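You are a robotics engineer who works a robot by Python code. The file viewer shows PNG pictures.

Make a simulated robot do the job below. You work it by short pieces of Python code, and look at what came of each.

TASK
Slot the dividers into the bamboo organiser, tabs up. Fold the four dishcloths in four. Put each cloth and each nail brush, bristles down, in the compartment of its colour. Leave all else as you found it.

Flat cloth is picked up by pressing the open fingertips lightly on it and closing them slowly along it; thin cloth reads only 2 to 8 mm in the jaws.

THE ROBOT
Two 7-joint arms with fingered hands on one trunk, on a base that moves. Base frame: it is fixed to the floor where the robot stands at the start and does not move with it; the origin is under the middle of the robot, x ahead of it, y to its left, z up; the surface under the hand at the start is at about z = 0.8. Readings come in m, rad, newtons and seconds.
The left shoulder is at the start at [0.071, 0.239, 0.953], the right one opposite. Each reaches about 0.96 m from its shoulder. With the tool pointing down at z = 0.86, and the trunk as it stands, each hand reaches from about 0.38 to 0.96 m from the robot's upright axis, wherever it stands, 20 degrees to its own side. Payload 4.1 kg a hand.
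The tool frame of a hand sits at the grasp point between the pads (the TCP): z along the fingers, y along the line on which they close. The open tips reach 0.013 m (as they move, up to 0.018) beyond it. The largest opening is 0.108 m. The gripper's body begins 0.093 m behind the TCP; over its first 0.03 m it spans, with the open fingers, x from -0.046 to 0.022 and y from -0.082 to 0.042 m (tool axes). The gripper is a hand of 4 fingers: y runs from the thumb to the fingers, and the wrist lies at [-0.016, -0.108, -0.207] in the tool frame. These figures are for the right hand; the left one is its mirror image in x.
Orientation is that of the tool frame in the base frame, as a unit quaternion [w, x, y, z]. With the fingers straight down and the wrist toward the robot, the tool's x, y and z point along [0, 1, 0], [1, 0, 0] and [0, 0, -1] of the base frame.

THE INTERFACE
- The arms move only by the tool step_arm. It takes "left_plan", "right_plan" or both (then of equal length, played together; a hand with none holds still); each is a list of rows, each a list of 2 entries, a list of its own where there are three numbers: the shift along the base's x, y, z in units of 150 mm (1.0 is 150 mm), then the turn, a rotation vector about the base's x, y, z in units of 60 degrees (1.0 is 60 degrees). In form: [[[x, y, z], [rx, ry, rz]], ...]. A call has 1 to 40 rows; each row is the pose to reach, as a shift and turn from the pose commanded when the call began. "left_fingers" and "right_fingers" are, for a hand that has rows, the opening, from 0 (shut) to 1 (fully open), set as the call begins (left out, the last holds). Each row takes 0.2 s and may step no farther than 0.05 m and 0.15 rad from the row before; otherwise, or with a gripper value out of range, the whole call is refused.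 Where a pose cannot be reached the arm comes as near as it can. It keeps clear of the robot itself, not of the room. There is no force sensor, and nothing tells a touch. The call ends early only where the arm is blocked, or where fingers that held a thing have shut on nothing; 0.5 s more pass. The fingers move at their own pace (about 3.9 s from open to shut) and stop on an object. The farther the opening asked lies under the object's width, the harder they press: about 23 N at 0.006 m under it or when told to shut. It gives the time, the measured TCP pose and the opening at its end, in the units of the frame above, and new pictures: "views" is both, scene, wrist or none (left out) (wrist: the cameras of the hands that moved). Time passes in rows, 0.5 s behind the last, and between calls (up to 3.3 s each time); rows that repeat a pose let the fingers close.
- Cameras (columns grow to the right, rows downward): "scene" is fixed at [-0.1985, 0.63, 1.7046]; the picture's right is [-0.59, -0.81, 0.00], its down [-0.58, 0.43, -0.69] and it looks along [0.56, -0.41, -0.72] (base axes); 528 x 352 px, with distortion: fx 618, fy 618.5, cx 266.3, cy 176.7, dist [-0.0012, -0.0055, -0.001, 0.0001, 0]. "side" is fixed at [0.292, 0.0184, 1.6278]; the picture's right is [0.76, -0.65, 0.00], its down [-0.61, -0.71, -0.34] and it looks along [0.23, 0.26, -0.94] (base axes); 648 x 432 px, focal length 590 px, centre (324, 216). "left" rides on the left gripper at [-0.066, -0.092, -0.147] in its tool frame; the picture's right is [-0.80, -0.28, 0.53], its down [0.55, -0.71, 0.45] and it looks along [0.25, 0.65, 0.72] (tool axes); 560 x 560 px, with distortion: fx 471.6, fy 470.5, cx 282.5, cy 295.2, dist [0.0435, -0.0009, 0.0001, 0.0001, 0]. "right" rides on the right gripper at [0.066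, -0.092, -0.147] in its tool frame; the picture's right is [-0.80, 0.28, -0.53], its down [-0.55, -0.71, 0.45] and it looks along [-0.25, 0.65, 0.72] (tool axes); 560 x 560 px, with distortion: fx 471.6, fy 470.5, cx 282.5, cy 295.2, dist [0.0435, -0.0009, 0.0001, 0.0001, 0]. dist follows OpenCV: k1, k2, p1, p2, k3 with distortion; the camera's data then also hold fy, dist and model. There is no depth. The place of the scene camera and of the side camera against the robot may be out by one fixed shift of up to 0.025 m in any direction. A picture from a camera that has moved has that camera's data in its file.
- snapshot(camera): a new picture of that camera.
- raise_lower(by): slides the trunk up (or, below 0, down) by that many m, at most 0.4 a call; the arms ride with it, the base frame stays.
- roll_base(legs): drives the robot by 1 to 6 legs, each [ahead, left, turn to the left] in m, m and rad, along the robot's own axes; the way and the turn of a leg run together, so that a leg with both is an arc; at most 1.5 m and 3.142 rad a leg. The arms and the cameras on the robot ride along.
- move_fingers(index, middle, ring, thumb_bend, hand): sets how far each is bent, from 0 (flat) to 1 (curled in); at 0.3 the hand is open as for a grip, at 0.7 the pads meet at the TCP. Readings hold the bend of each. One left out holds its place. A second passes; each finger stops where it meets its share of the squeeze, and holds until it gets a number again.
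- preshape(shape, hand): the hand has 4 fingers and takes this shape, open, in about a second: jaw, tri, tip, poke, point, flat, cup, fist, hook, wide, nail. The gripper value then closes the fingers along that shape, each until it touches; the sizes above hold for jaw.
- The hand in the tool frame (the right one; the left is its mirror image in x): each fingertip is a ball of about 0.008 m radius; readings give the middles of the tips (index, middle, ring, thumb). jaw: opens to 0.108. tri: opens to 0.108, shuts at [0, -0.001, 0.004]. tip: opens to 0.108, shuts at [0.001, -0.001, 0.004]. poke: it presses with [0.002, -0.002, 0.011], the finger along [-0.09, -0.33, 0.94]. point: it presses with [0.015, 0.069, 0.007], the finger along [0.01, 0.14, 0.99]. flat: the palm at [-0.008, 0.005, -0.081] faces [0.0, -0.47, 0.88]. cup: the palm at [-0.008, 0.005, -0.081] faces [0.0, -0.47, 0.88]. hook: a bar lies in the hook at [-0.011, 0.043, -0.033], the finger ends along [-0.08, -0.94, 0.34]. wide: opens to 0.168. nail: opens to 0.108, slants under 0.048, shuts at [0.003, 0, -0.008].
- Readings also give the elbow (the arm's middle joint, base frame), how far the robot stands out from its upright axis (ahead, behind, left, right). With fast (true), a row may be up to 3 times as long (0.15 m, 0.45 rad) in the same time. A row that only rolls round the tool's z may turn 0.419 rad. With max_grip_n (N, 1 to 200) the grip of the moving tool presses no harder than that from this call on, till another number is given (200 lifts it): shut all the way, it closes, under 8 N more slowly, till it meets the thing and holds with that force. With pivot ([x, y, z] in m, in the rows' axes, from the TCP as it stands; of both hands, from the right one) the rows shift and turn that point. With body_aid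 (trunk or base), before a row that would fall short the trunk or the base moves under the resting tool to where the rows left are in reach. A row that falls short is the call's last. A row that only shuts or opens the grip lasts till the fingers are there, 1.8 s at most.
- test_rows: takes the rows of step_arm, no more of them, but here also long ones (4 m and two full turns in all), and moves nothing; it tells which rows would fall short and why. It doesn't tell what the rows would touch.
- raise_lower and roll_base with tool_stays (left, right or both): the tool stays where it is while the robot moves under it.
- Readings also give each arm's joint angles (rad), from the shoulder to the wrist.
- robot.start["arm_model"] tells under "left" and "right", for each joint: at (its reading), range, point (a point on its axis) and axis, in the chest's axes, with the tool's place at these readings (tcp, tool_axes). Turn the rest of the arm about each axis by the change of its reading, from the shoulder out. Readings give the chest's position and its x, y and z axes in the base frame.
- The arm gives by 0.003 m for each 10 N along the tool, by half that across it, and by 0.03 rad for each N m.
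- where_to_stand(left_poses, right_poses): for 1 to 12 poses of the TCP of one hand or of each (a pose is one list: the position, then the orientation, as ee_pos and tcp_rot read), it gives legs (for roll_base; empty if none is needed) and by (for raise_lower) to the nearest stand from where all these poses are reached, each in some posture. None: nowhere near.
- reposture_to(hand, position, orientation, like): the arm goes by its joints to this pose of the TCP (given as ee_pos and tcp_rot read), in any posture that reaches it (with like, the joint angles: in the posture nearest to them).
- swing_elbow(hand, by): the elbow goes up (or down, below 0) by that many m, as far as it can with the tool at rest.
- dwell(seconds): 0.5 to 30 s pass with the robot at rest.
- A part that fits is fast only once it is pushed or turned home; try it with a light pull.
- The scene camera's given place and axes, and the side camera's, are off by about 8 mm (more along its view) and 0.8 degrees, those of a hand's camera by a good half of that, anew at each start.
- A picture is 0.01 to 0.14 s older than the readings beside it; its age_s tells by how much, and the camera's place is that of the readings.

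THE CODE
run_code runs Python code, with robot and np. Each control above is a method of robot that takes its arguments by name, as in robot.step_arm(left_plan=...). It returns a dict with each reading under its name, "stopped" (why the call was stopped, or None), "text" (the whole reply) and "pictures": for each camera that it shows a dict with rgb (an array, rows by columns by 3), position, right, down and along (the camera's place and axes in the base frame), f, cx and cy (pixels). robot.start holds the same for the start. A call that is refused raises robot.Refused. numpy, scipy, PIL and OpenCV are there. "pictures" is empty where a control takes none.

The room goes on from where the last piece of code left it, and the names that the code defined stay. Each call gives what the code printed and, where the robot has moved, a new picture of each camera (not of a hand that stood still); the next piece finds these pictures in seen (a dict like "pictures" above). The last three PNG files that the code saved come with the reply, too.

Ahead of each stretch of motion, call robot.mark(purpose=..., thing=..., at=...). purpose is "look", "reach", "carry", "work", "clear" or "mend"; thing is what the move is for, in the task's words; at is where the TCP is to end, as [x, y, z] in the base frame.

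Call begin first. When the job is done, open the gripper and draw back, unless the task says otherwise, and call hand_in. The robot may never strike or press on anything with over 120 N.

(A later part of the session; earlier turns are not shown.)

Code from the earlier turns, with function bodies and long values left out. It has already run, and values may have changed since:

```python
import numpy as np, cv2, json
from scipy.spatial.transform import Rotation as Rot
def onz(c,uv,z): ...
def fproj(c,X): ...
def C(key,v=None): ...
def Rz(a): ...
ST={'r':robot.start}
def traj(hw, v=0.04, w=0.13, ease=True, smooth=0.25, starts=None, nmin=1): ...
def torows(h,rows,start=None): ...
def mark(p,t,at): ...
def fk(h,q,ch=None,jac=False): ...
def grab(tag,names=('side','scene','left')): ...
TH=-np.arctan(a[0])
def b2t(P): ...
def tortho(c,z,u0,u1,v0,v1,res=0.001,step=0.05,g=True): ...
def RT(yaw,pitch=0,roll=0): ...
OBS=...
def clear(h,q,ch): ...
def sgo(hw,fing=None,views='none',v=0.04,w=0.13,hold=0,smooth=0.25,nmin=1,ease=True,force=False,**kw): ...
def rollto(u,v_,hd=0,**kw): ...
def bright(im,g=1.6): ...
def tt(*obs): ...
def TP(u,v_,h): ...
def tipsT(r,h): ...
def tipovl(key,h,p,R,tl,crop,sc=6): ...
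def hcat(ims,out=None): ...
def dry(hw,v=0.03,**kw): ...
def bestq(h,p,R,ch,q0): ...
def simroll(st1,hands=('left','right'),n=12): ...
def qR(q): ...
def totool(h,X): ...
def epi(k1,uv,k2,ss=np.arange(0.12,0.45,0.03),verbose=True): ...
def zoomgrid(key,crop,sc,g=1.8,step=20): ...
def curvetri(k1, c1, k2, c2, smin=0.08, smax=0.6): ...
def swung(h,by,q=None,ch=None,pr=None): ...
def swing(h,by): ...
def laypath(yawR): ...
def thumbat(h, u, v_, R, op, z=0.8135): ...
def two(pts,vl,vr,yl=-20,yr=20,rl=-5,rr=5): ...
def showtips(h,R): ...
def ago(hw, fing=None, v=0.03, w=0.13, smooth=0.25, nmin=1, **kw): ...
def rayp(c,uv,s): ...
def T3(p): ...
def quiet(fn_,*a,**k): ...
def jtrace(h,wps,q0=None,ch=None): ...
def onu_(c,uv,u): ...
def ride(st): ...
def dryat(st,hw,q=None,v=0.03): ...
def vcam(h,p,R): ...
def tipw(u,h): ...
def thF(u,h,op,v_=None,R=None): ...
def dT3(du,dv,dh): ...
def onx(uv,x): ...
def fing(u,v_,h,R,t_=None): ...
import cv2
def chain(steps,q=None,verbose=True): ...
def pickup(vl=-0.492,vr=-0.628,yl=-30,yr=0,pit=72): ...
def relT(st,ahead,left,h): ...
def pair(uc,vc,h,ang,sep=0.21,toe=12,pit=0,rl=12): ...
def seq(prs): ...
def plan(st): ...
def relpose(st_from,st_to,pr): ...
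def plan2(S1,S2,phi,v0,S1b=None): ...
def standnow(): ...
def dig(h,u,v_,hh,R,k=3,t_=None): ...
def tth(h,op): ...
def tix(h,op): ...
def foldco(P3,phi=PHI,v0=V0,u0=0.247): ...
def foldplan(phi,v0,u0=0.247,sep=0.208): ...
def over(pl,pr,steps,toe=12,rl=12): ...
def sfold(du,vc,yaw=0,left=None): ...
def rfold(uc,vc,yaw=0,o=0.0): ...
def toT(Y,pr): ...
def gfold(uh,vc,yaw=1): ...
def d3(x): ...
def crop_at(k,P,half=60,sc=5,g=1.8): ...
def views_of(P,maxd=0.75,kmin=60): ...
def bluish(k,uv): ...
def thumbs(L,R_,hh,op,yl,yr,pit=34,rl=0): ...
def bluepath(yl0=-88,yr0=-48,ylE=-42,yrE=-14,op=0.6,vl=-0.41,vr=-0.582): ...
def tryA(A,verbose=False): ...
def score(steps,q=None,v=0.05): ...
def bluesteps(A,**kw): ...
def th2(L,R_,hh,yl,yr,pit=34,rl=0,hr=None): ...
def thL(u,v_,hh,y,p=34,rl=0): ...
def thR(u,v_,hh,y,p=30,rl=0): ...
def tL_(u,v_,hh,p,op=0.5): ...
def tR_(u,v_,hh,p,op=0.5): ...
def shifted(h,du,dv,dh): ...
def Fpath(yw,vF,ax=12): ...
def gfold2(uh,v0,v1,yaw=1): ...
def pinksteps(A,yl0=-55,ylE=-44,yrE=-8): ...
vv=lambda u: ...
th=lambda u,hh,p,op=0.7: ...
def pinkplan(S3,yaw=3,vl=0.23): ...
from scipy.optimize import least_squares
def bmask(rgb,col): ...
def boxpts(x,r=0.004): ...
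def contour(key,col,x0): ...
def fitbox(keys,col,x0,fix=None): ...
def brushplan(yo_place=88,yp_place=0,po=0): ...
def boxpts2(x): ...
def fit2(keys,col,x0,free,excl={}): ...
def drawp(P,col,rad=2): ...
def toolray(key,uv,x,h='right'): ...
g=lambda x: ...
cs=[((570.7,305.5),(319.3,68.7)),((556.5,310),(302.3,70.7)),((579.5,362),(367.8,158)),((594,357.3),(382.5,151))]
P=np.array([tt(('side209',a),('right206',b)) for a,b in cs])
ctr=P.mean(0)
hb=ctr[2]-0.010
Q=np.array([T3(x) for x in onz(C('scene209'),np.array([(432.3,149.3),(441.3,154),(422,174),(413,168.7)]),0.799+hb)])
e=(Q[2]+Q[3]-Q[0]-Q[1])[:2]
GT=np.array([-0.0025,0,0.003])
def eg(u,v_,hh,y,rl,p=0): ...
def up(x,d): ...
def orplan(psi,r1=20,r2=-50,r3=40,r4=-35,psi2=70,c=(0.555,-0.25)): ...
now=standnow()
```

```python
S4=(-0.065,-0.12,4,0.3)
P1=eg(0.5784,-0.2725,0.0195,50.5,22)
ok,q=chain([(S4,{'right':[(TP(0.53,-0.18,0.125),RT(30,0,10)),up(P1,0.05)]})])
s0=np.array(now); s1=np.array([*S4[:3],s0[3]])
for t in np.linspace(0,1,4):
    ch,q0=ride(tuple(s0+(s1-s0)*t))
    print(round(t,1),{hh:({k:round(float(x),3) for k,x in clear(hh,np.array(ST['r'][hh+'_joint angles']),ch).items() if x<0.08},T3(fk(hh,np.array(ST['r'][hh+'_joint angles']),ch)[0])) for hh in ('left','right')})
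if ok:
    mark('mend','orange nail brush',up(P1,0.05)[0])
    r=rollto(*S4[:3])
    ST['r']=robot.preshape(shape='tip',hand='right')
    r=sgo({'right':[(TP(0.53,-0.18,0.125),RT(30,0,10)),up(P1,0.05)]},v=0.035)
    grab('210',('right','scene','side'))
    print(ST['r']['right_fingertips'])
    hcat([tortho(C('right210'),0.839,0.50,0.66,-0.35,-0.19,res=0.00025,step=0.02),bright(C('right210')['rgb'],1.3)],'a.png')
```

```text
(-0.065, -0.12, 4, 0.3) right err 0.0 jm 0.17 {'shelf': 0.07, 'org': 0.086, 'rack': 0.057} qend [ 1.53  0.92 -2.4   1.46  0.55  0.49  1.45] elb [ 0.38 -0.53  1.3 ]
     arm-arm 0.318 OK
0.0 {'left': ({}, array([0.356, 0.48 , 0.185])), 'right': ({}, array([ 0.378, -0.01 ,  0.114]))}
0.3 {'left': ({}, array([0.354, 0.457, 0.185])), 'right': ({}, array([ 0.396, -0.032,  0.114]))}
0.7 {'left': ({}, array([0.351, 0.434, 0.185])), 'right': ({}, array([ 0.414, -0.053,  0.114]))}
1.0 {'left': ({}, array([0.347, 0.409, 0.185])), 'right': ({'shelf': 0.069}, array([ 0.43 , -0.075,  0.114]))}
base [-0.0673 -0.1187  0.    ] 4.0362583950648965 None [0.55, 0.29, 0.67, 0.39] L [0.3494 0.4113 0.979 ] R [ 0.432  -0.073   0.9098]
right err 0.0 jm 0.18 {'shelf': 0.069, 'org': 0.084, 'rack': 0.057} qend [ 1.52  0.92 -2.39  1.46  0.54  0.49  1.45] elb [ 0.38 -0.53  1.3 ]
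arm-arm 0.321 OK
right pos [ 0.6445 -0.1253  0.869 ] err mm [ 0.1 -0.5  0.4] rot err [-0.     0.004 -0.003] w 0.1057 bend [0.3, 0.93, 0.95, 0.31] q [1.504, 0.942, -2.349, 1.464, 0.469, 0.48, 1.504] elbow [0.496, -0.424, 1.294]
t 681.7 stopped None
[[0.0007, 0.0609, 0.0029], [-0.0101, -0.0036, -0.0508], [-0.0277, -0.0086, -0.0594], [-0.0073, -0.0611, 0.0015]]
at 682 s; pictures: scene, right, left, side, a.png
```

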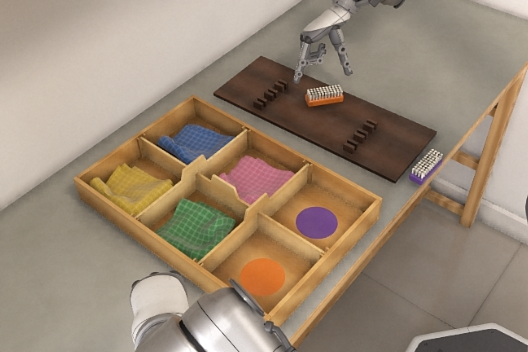

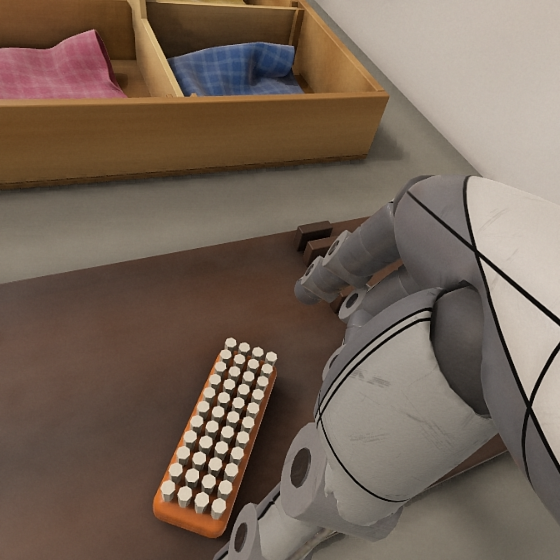

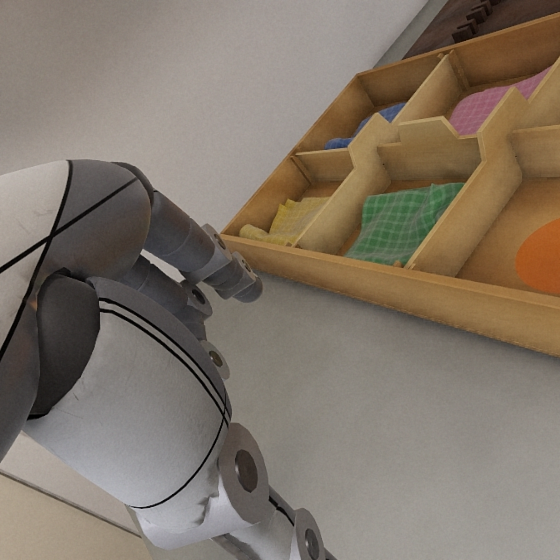

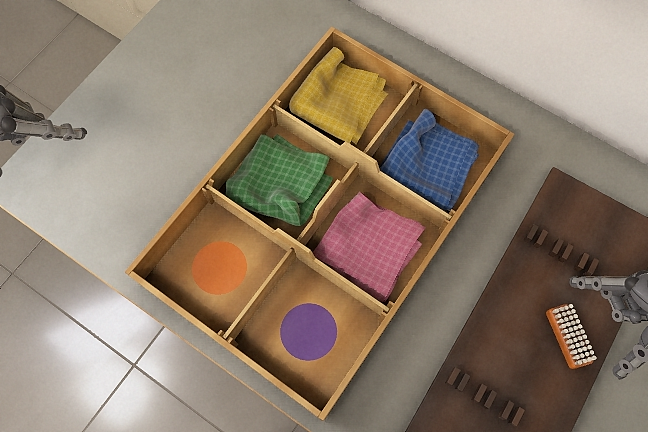

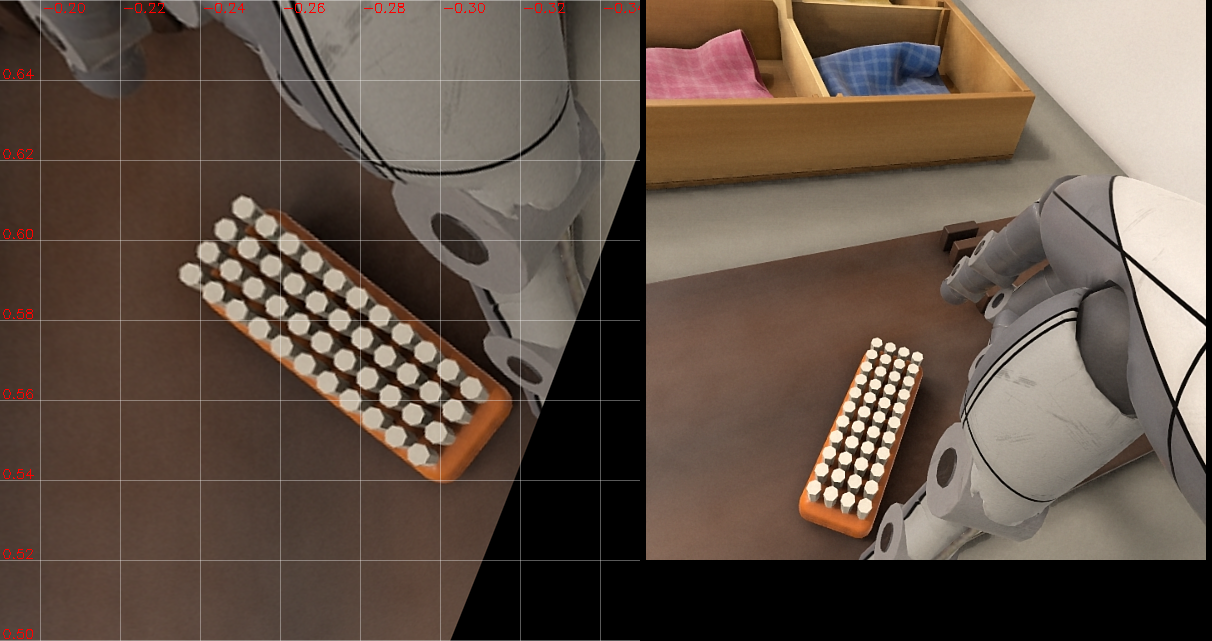

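```python
ax=np.array([0.006,0.102,0.001]); ax/=np.linalg.norm(ax)
Roff=Rot.align_vectors([[0,1,0]],[ax])[0].as_matrix()
def eg(u,v_,hh,y,rl,p=0):
    R=RT(y,p,rl)@Roff; return (TP(u,v_,hh)-R@GT,R)
P1=eg(0.5773,-0.2728,0.0202,51.7,22)
mark('mend','orange nail brush',P1[0])
r=sgo({'right':[P1]},v=0.014,force=True)
r=sgo({'right':[P1]},fing={'right':0.0},nmin=1,max_grip_n=6,force=True)
def rep(tag):
    r=ST['r']; grab(tag,('right',)); print(tag,r['t'],r['right_width'],r['right_bend'],r['right_fingertips'][0],r['right_fingertips'][3],r['stopped'])
rep('211'); print(np.round(tipsT(ST['r'],'right')-[0,0,0.799],4))
r=sgo({'right':[shifted('right',0,0,0.005)]},v=0.008,ease=False,force=True); rep('212')
ST['r']=robot.dwell(seconds=2.5); rep('213')
hcat([zoomgrid('right'+k,(150,260,380,560),2.6 if False else 3,1.4) for k in ('211','212','213')],'a.png')
```

```text
right err 0.0 jm 0.23 {'shelf': 0.088, 'table': 0.061, 'rack': 0.011} qend [ 1.38  0.92 -2.24  1.46  0.44  0.37  1.5 ] elb [ 0.37 -0.54  1.25]
arm-arm 0.343 NOT OK
right pos [ 0.6267 -0.1174  0.823 ] err mm [0.2 0.  0.1] rot err [-0.     0.001  0.001] w 0.1057 bend [0.3, 0.93, 0.95, 0.31] q [1.395, 0.922, -2.264, 1.478, 0.49, 0.368, 1.452] elbow [0.496, -0.427, 1.258]
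t 683.2 stopped None
right err 0.0 jm 0.3 {'table': 0.061, 'rack': 0.011} qend [ 1.39  0.91 -2.26  1.47  0.49  0.37  1.46] elb [ 0.37 -0.54  1.26]
arm-arm 0.344 NOT OK
right pos [ 0.6267 -0.1178  0.8237] err mm [ 0.2 -0.4  0.8] rot err [-0.003  0.001 -0.001] w 0.0807 bend [0.4, 0.96, 0.98, 0.41] q [1.398, 0.922, -2.267, 1.48, 0.49, 0.368, 1.454] elbow [0.496, -0.427, 1.259]
t 684.9 stopped None
211 684.9 0.0807 [0.4, 0.96, 0.98, 0.41] [-0.0006, 0.0472, 0.0047] [-0.0049, -0.0476, 0.0033] None
[[ 0.607  -0.2364  0.0194]
 [ 0.5961 -0.294   0.0731]
 [ 0.6088 -0.3098  0.0745]
 [ 0.5473 -0.3102  0.0206]]
right err 0.0 jm 0.3 {'table': 0.066, 'rack': 0.016} qend [ 1.4   0.92 -2.27  1.48  0.48  0.37  1.47] elb [ 0.37 -0.54  1.26]
arm-arm 0.344 OK
right pos [ 0.6266 -0.1174  0.8279] err mm [ 0.1  0.  -0. ] rot err [0.002 0.    0.   ] w 0.0823 bend [0.4, 1.0, 1.0, 0.4] q [1.405, 0.929, -2.269, 1.489, 0.489, 0.367, 1.457] elbow [0.496, -0.428, 1.262]
t 685.6 stopped None
212 685.6 0.0823 [0.4, 1.0, 1.0, 0.4] [-0.0006, 0.0472, 0.0047] [-0.0049, -0.0476, 0.0033] None
213 688.1 0.0796 [0.4, 1.0, 1.0, 0.42] [-0.0006, 0.0472, 0.0047] [-0.0047, -0.0482, 0.0016] None
at 688 s; pictures: scene, right, side, a.png
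```

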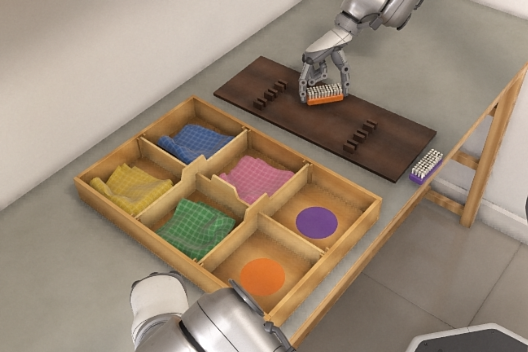

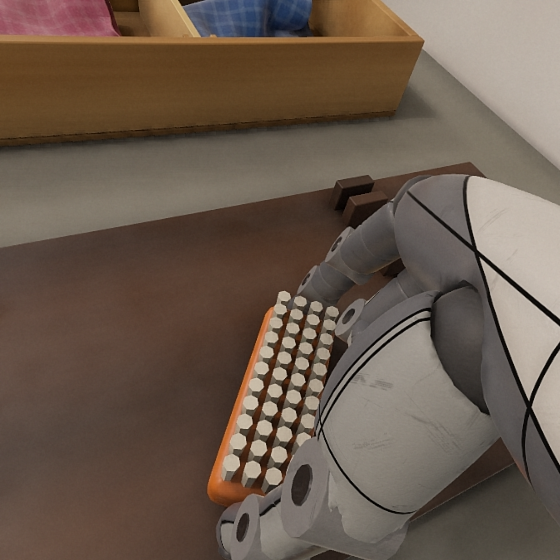

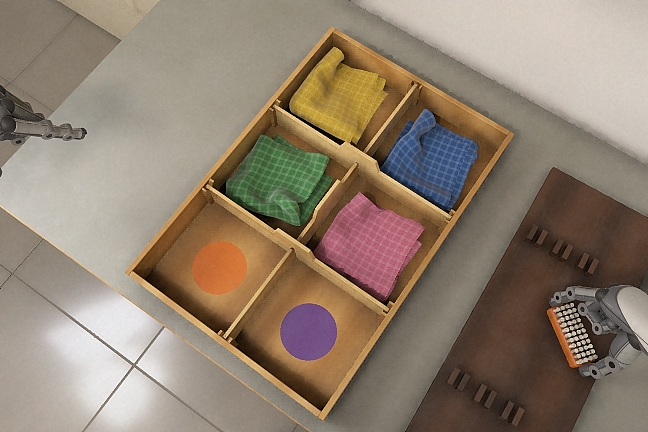

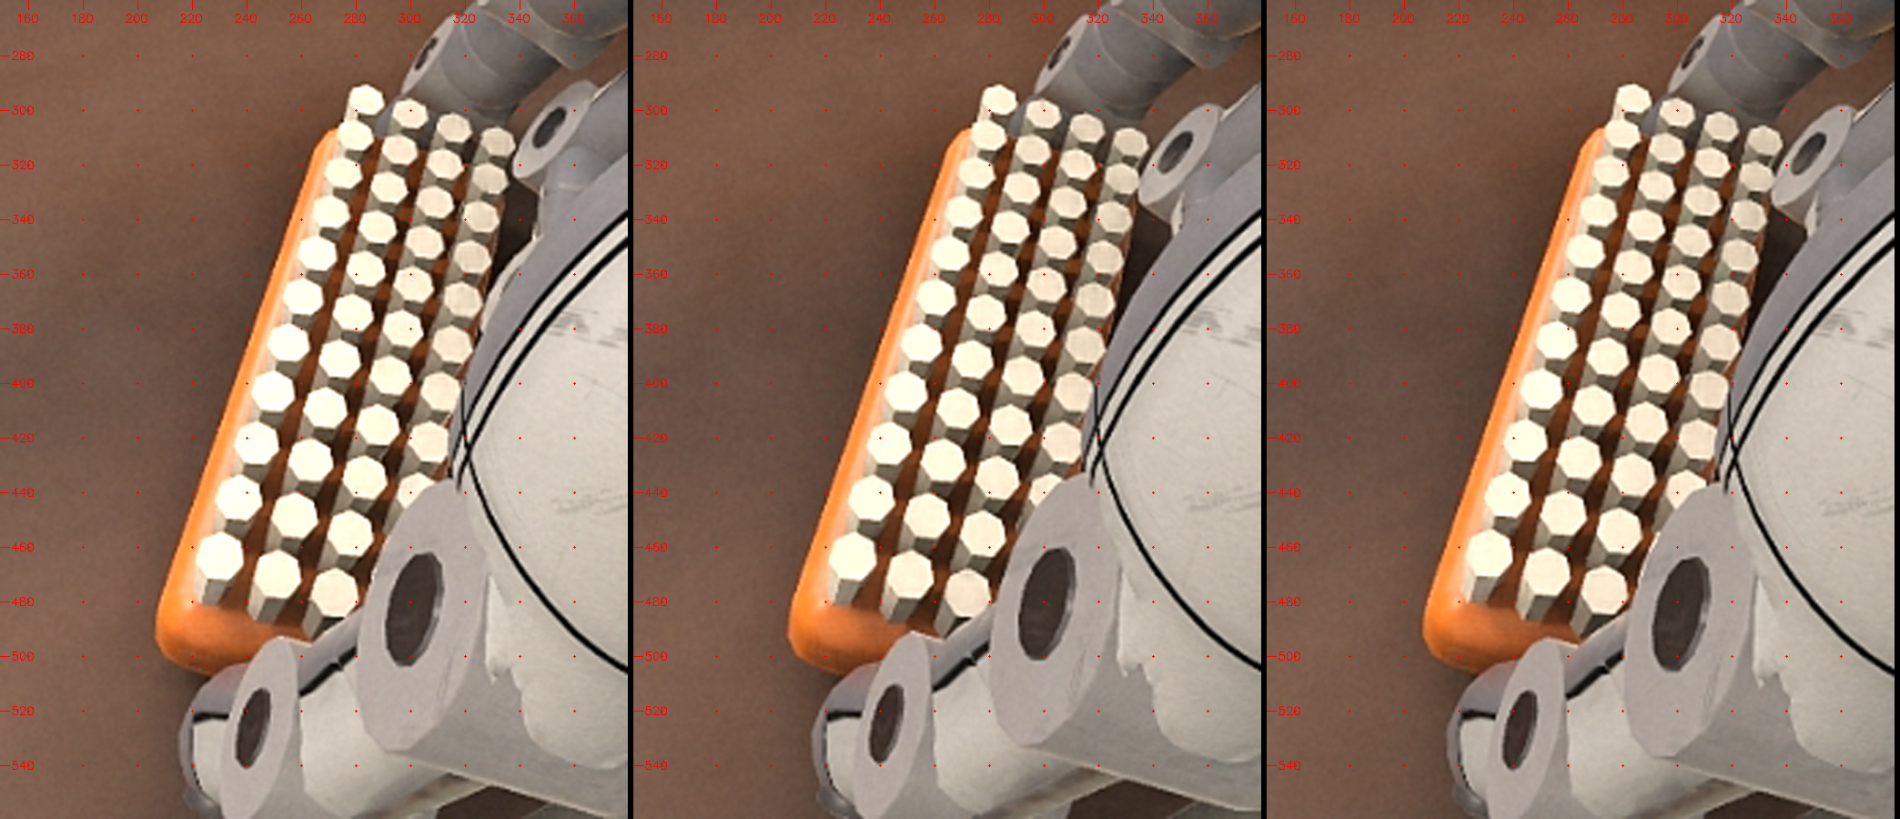

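```python
psi=25; cB=(0.562,-0.272)
way=[eg(0.575,-0.2725,0.031,48,10),eg(0.568,-0.272,0.034,36,-22),eg(*cB,0.033,psi,-56)]
ok,q=dry({'right':way})
p_,R_=way[-1]; print('camera',T3(p_+R_@np.array([0.066,-0.092,-0.147])),'wrist',T3(p_+R_@np.array([-0.016,-0.108,-0.207])))
print(robot.test_rows(right_plan=torows('right',traj({'right':way},0.015,0.12)['right']))['text'][:100])
```

```text
right err 0.0 jm 0.29 {'table': 0.026, 'org': 0.06, 'rack': -0.024} qend [ 1.24  0.58 -2.08  1.83  0.2  -1.72  1.4 ] elb [ 0.4  -0.44  1.16]
arm-arm 0.344 NOT OK
camera [ 0.411 -0.16   0.055] wrist [ 0.39  -0.165  0.156]
every row is in reach
right fingertips at the last pose, as now bent (base frame): [[0.65, -0.092, 0
at 688 s; pictures: scene, side
```

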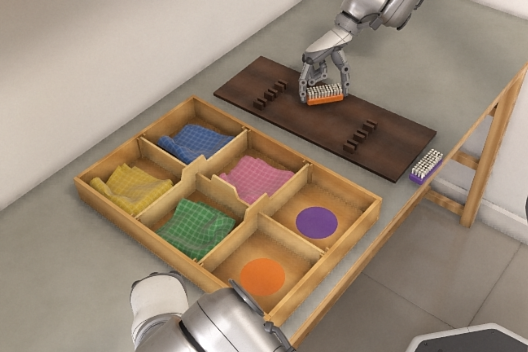

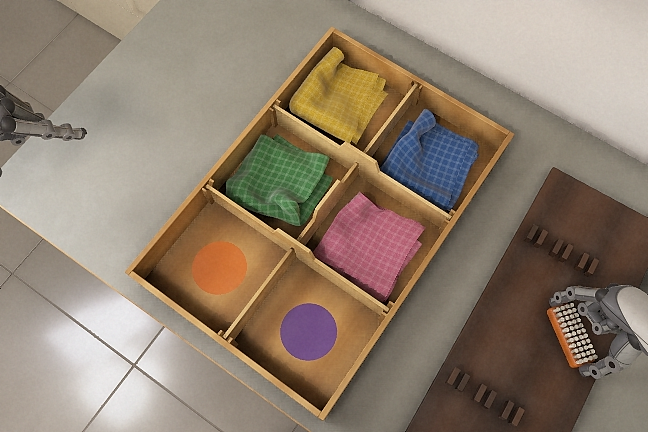

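```python
psi=35; cB=(0.562,-0.272)
way=[eg(0.575,-0.2725,0.031,49,10),eg(0.568,-0.272,0.034,42,-22),eg(*cB,0.032,psi,-56)]
mark('mend','orange nail brush',way[-1][0])
r=sgo({'right':way},v=0.015,w=0.13,force=True); rep('214'); grab('214',('scene','side'))
hcat([zoomgrid('right214',(150,260,380,560),3,1.4),zoomgrid('scene214',(280,50,400,150),7,1.1,step=10)],'a.png')
```

```text
right err 0.0 jm 0.32 {'table': 0.025, 'org': 0.086, 'rack': -0.025} qend [ 1.2   0.65 -2.09  1.87  0.   -1.62  1.31] elb [ 0.39 -0.47  1.16]
arm-arm 0.344 NOT OK
right pos [ 0.6096 -0.1187  0.8307] err mm [-0.  -0.2  0.1] rot err [0.002 0.001 0.002] w 0.0796 bend [0.4, 1.0, 1.0, 0.42] q [1.241, 0.646, -2.142, 1.883, 0.024, -1.614, 1.368] elbow [0.496, -0.347, 1.169]
t 691.2 stopped None
214 691.2 0.0796 [0.4, 1.0, 1.0, 0.42] [0.0009, 0.047, 0.0052] [-0.0047, -0.0482, 0.0016] None
at 691 s; pictures: scene, right, side, a.png
```

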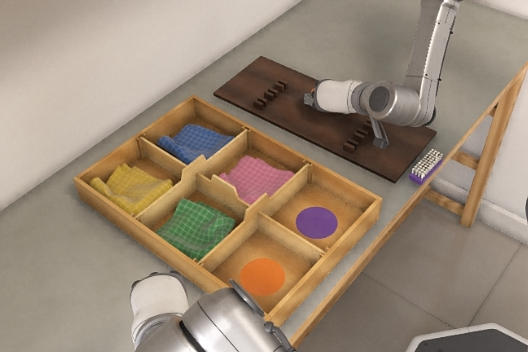

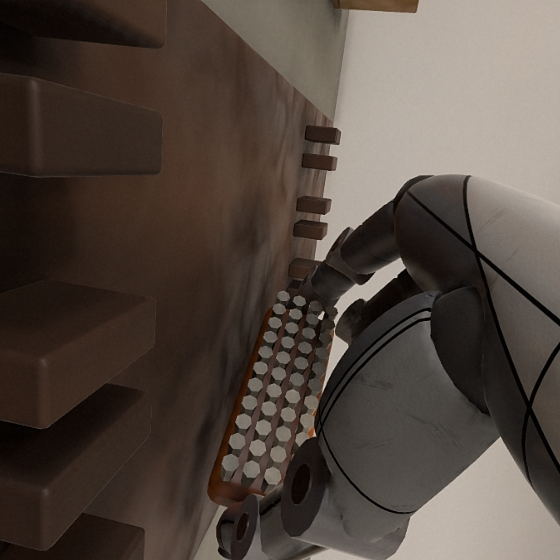

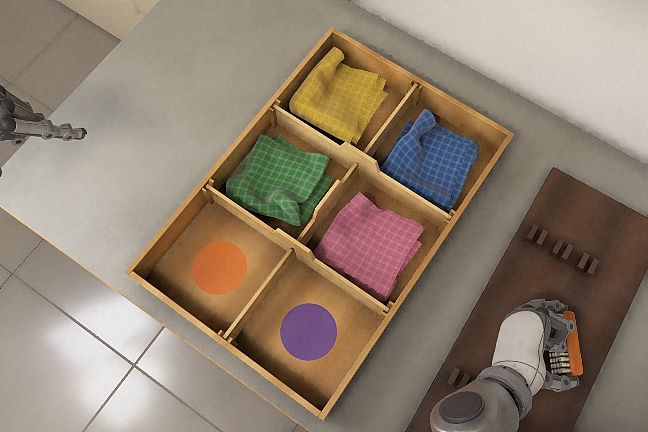

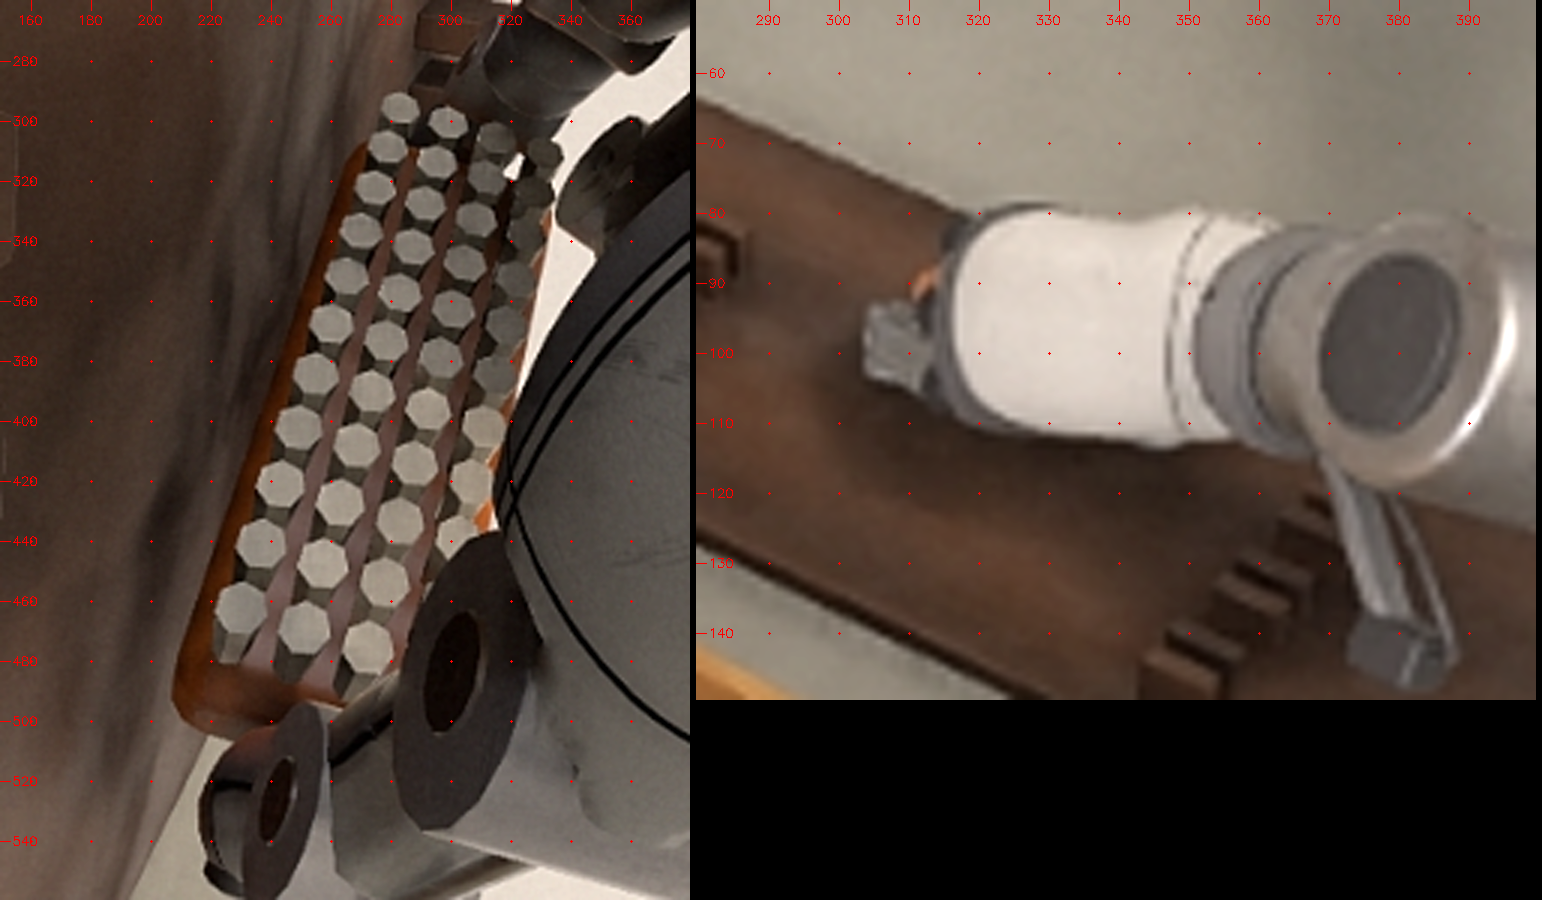

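```python
S1=eg(*cB,0.0283,psi,-57)
mark('mend','orange nail brush',S1[0])
r=sgo({'right':[S1]},v=0.006,ease=False,force=True)
r=sgo({'right':[S1]},fing={'right':1.0},nmin=1,force=True); rep('215'); grab('215',('scene','side'))
hcat([zoomgrid('right215',(150,260,380,560),3,1.4),zoomgrid('side215',(530,290,610,400),7,1.1,step=10)],'a.png')
```

```text
right err 0.0 jm 0.38 {'table': 0.019, 'org': 0.082, 'rack': -0.028} qend [ 1.23  0.63 -2.14  1.86  0.02 -1.63  1.36] elb [ 0.39 -0.46  1.16]
arm-arm 0.345 NOT OK
right pos [ 0.6098 -0.1183  0.8271] err mm [0.2 0.2 0.3] rot err [0.    0.002 0.002] w 0.0796 bend [0.4, 1.0, 1.0, 0.42] q [1.232, 0.632, -2.147, 1.866, 0.021, -1.628, 1.365] elbow [0.495, -0.343, 1.164]
t 691.9 stopped None
right err 0.0 jm 0.38 {'table': 0.019, 'org': 0.082, 'rack': -0.028} qend [ 1.23  0.63 -2.14  1.86  0.02 -1.63  1.36] elb [ 0.39 -0.46  1.16]
arm-arm 0.345 NOT OK
right pos [ 0.6097 -0.1182  0.827 ] err mm [0.1 0.3 0.2] rot err [0.    0.002 0.002] w 0.1061 bend [0.31, 0.93, 0.95, 0.13] q [1.232, 0.632, -2.147, 1.868, 0.021, -1.627, 1.365] elbow [0.495, -0.343, 1.164]
t 693.5 stopped None
215 693.5 0.1061 [0.31, 0.93, 0.95, 0.13] [0.0005, 0.0601, 0.0038] [-0.0069, -0.0619, 0.0025] None
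at 694 s; pictures: scene, right, side, a.png
```

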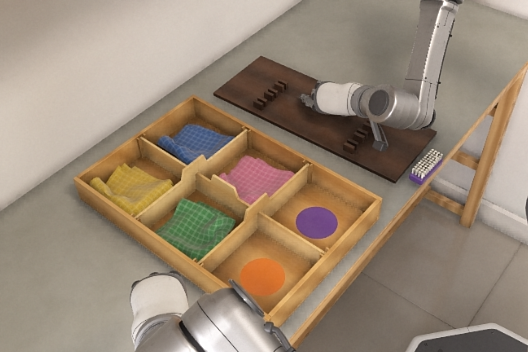

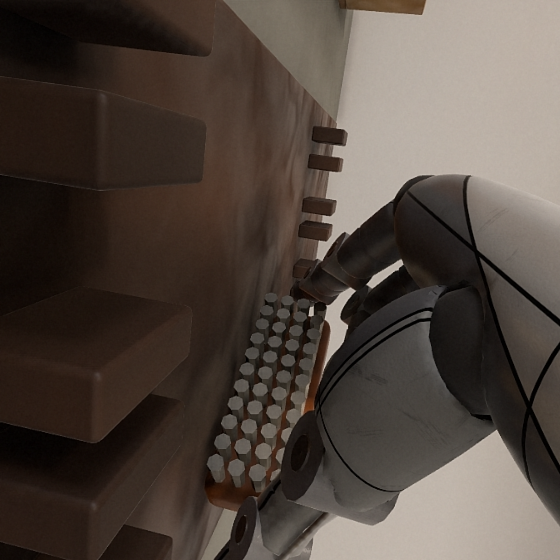

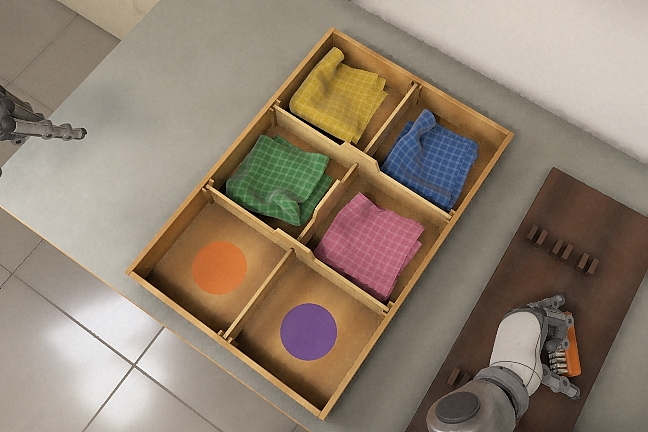

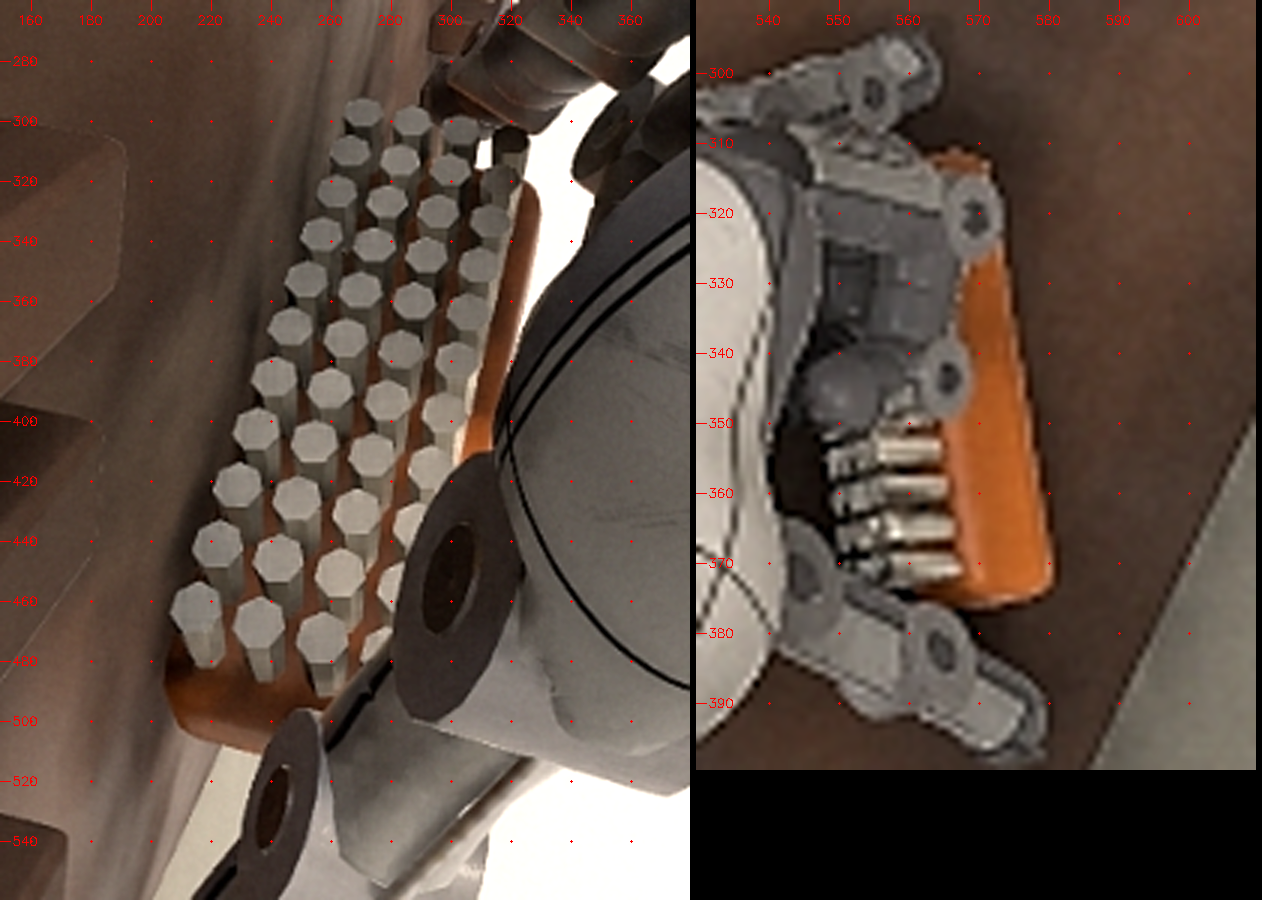

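```python
grab('216',('right',))
def bpose(key,obs,x0):
    "obs: (i along 0 near..10 far, j across 0 (+left)..3, uv); x: u,v,h of the back's centre, yaw, roll (towards the left), pitch"
    P=np.array([[-0.036+0.0072*i,0.0106-0.00707*j,0.030] for i,j,_ in obs]); U=np.array([o[2] for o in obs],float); c=C(key)
    def W(x,P): return (P@Rot.from_euler('ZYX',[x[3],x[5],-x[4]],degrees=True).as_matrix().T+x[:3])@Rz(TH).T+TP(0,0,0)
    s=least_squares(lambda x:(fproj(c,W(x,P))-U).ravel(),x0,x_scale=[.01,.01,.01,5,5,5])
    print(np.round(s.x,4),'rms',round(float(np.sqrt((s.fun**2).mean())),2),'body axis',T3(W(s.x,np.array([[0,0,0.0085]]))[0])); return s.x
o214=[(0,0,(229.5,461.5)),(0,1,(251,469)),(0,2,(272,475)),(10,0,(283,296)),(10,1,(299,300)),(10,2,(315,305)),(10,3,(331.5,311)),(5,0,(260,367.5)),(5,1,(278,373.5)),(5,2,(296.5,379))]
x=bpose('right214',o214,[0.567,-0.28,0.03,35,78,0])
o215=[(0,0,(215,461.5)),(0,1,(236,467.5)),(0,2,(257,473.5)),(10,0,(270.5,297.5)),(10,1,(287,300)),(10,2,(303.5,303)),(10,3,(320,306.5)),(5,0,(247,368.5)),(5,1,(265,373.5)),(5,2,(283.5,377.5))]
x=bpose('right215',o215,[0.567,-0.28,0.027,35,90,0])
hcat([bright(C('right215')['rgb'],1.4),bright(C('right216')['rgb'],1.4),bright(C('right210')['rgb'],1.2)],'a.png')
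```

```text
[ 0.5686 -0.2796  0.0295 35.5185 78.1778 -0.2329] rms 0.29 body axis [ 0.564 -0.273  0.031]
[ 0.5699 -0.2802  0.0259 36.4101 88.4804 -0.2248] rms 0.37 body axis [ 0.565 -0.273  0.026]
at 694 s; pictures: a.png
```

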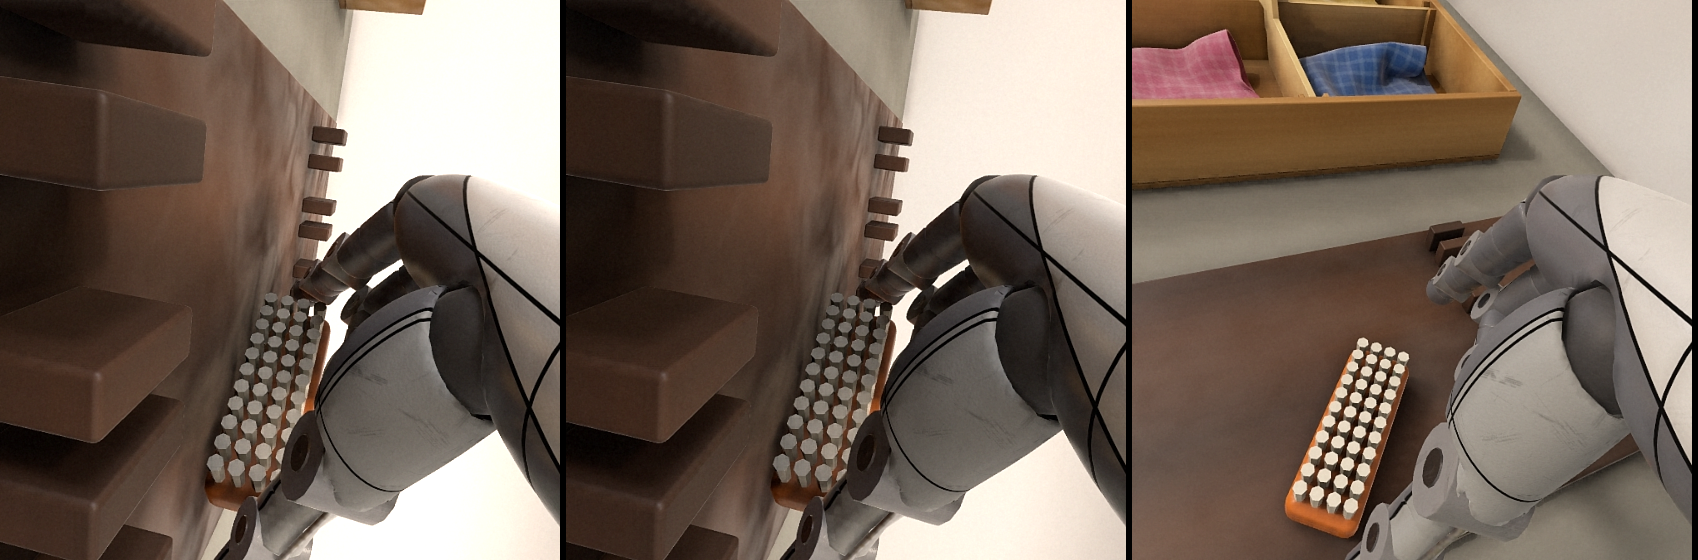

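```python
cB2=(0.5637,-0.2726); psiB=36
sw=[eg(*cB2,0.036,psiB,-30),eg(*cB2,0.036,psiB,20),eg(*cB2,0.0265,psiB,48)]
now=standnow()
for psi2 in (90,75):
    car=[eg(0.56,-0.268,0.04,psiB,30),eg(0.53,-0.22,0.06,45,-10),eg(0.48,-0.13,0.11,60,-35),eg(0.40,0.12,0.125,psi2,-40),eg(0.386,0.188,0.10,psi2,-40),eg(0.386,0.188,0.028,psi2,-40)]
    ok,q=chain([(now,{'right':sw}),(now,{'right':car})])
```

```text
(-0.0673734197943652, -0.11862167721463154, 4.0362583950648965, 0.3007000000000001) right err 0.0 jm 0.3 {'table': 0.029, 'org': 0.091, 'rack': -0.021} qend [ 1.28  0.91 -2.27  1.37  0.74  0.68  1.63] elb [ 0.36 -0.55  1.22]
     arm-arm 0.344 NOT OK
(-0.0673734197943652, -0.11862167721463154, 4.0362583950648965, 0.3007000000000001) right err 0.0 jm 0.3 {'table': 0.044, 'org': -0.014, 'rack': -0.006} qend [ 1.31 -0.01 -1.96  1.6   0.04 -1.04  1.  ] elb [ 0.37 -0.21  1.13]
     arm-arm 0.188 NOT OK
(-0.0673734197943652, -0.11862167721463154, 4.0362583950648965, 0.3007000000000001) right err 0.0 jm 0.3 {'table': 0.029, 'org': 0.091, 'rack': -0.021} qend [ 1.28  0.91 -2.27  1.37  0.74  0.68  1.63] elb [ 0.36 -0.55  1.22]
     arm-arm 0.344 NOT OK
(-0.0673734197943652, -0.11862167721463154, 4.0362583950648965, 0.3007000000000001) right err 0.0 jm 0.28 {'table': 0.044, 'org': -0.014, 'rack': -0.006} qend [ 1.31 -0.12 -1.95  1.53  0.17 -1.27  1.11] elb [ 0.35 -0.18  1.12]
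     arm-arm 0.176 NOT OK
at 694 s; pictures: none, as the robot has not moved
```

```python
mark('mend','orange nail brush',sw[-1][0])
r=sgo({'right':sw},v=0.015,w=0.14,force=True); rep('217'); grab('217',('scene','side'))
print(np.round(tipsT(ST['r'],'right')-[0,0,0.799],4))
im=np.ascontiguousarray(bright(C('right217')['rgb'],1.3)); sc=3; im=cv2.resize(im[260:560,150:380],None,fx=sc,fy=sc,interpolation=cv2.INTER_CUBIC)
xb=[cB2[0]+0.0009,cB2[1]-0.0012,36.4,0.086,0.033,0.019,0.034,0.005,-88.5,0]
for p in fproj(C('right217'),boxpts2(xb)): cv2.circle(im,(int((p[0]-150+.5)*sc),int((p[1]-260+.5)*sc)),1,(0,255,0),-1)
hcat([im,zoomgrid('scene217',(280,40,400,140),7,1.1,step=10)],'a.png')
```

```text
right err 0.0 jm 0.31 {'table': 0.027, 'org': 0.09, 'rack': -0.023} qend [ 1.28  0.92 -2.25  1.38  0.73  0.67  1.63] elb [ 0.36 -0.55  1.22]
arm-arm 0.344 NOT OK
right pos [ 0.6152 -0.1217  0.8292] err mm [ 0.4 -0.2 -0.2] rot err [-0.003 -0.003  0.005] w 0.1061 bend [0.31, 0.93, 0.95, 0.14] q [1.25, 0.944, -2.194, 1.384, 0.653, 0.646, 1.676] elbow [0.485, -0.451, 1.215]
t 697.0 stopped None
217 697.0 0.1061 [0.31, 0.93, 0.95, 0.14] [0.0005, 0.0601, 0.0038] [-0.0069, -0.0619, 0.0025] None
[[ 0.6127 -0.2374  0.0258]
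 [ 0.5855 -0.3106  0.0581]
 [ 0.5935 -0.329   0.0511]
 [ 0.5143 -0.31    0.0257]]
at 697 s; pictures: scene, right, side, a.png
```

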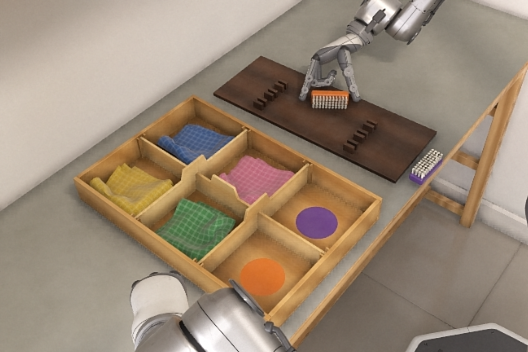

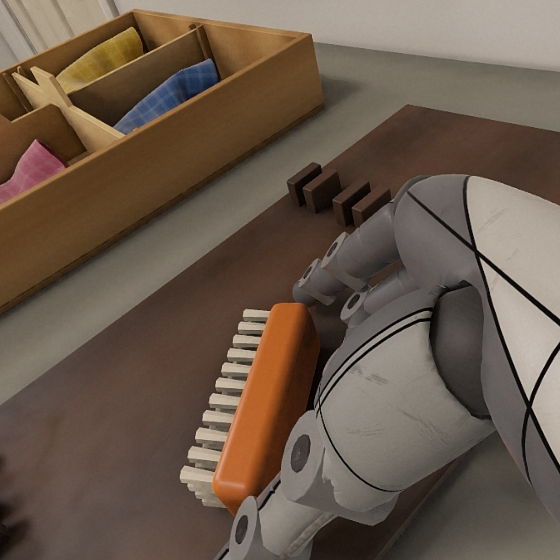

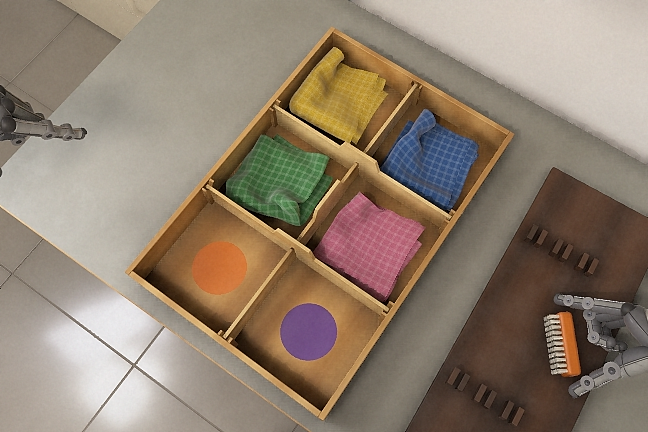

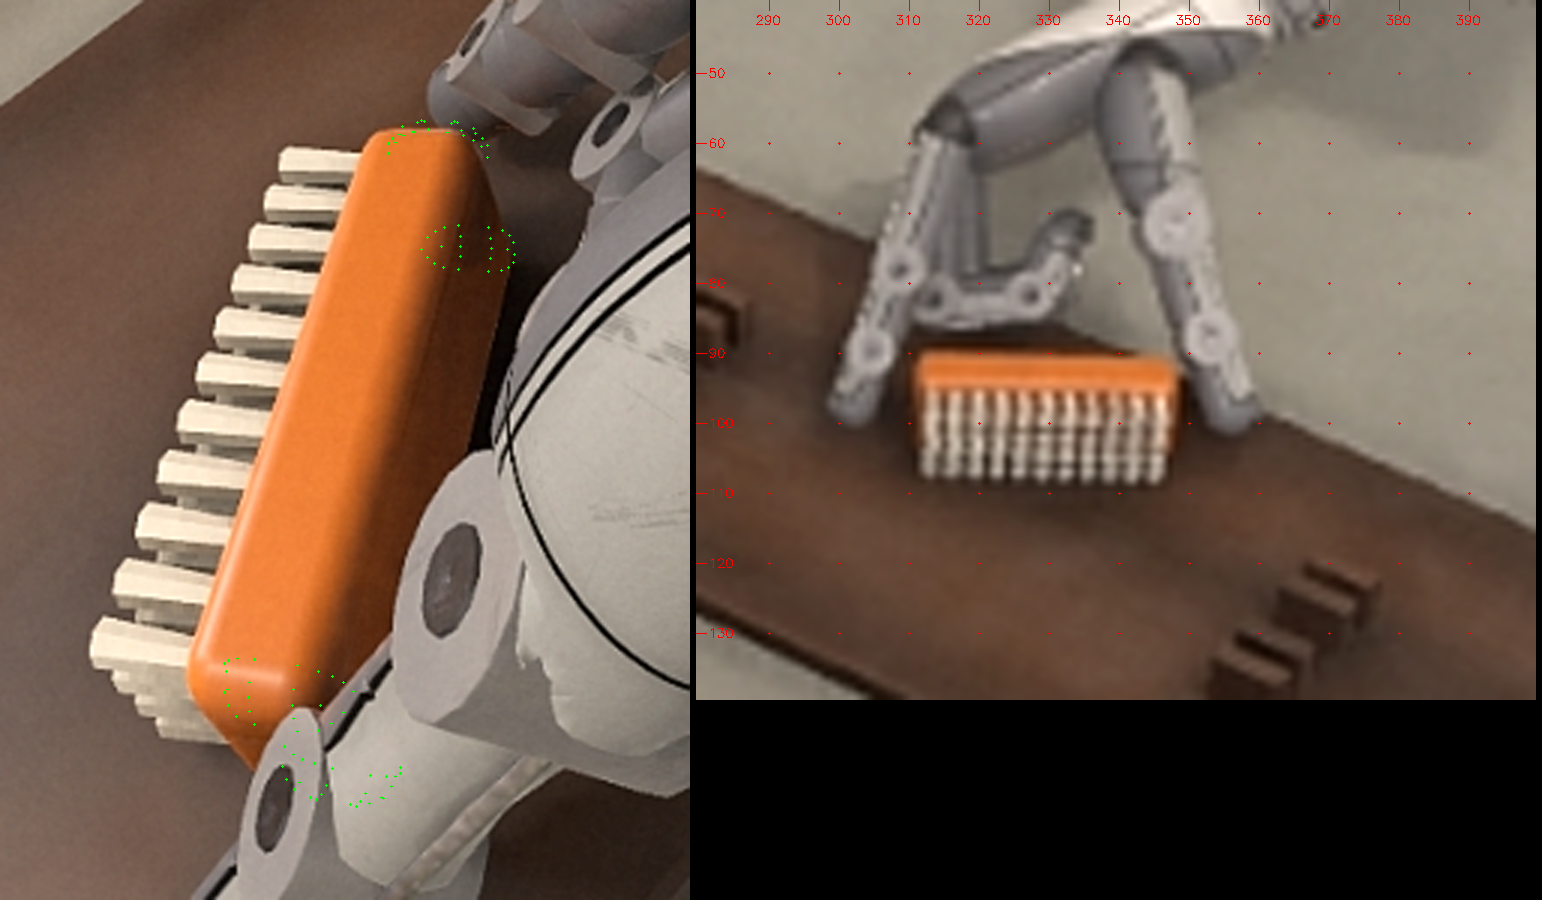

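```python
ST['r']=robot.preshape(shape='tip',hand='right'); rep('218'); grab('218',('scene','side'))
xb=np.array([cB2[0]-0.001,cB2[1]+0.001,36.4,0.086,0.033,0.019,0.034,0.005,-89,0])
xb=fit2(['right218','side218'],'o',xb,[0,1,2],{'right218':[(222,470,340,560),(280,400,340,560)]})
im=np.ascontiguousarray(bright(C('right218')['rgb'],1.3)); sc=3; im=cv2.resize(im[260:560,150:380],None,fx=sc,fy=sc,interpolation=cv2.INTER_CUBIC)
for p in fproj(C('right218'),boxpts2(xb)): cv2.circle(im,(int((p[0]-150+.5)*sc),int((p[1]-260+.5)*sc)),1,(0,255,0),-1)
hcat([im,zoomgrid('scene218',(280,40,400,140),7,1.1,step=10),tortho(C('side218'),0.841,0.51,0.62,-0.33,-0.22,res=0.00025,step=0.02)],'a.png')
```

```text
218 697.9 0.1061 [0.31, 0.93, 0.95, 0.14] [0.0005, 0.0601, 0.0038] [-0.0069, -0.0619, 0.0025] None
[  0.5635  -0.2592  36.1612   0.086    0.033    0.019    0.034    0.005  -89.       0.    ] {'right218': 7.83, 'side218': 8.09}
at 698 s; pictures: scene, side, a.png
```

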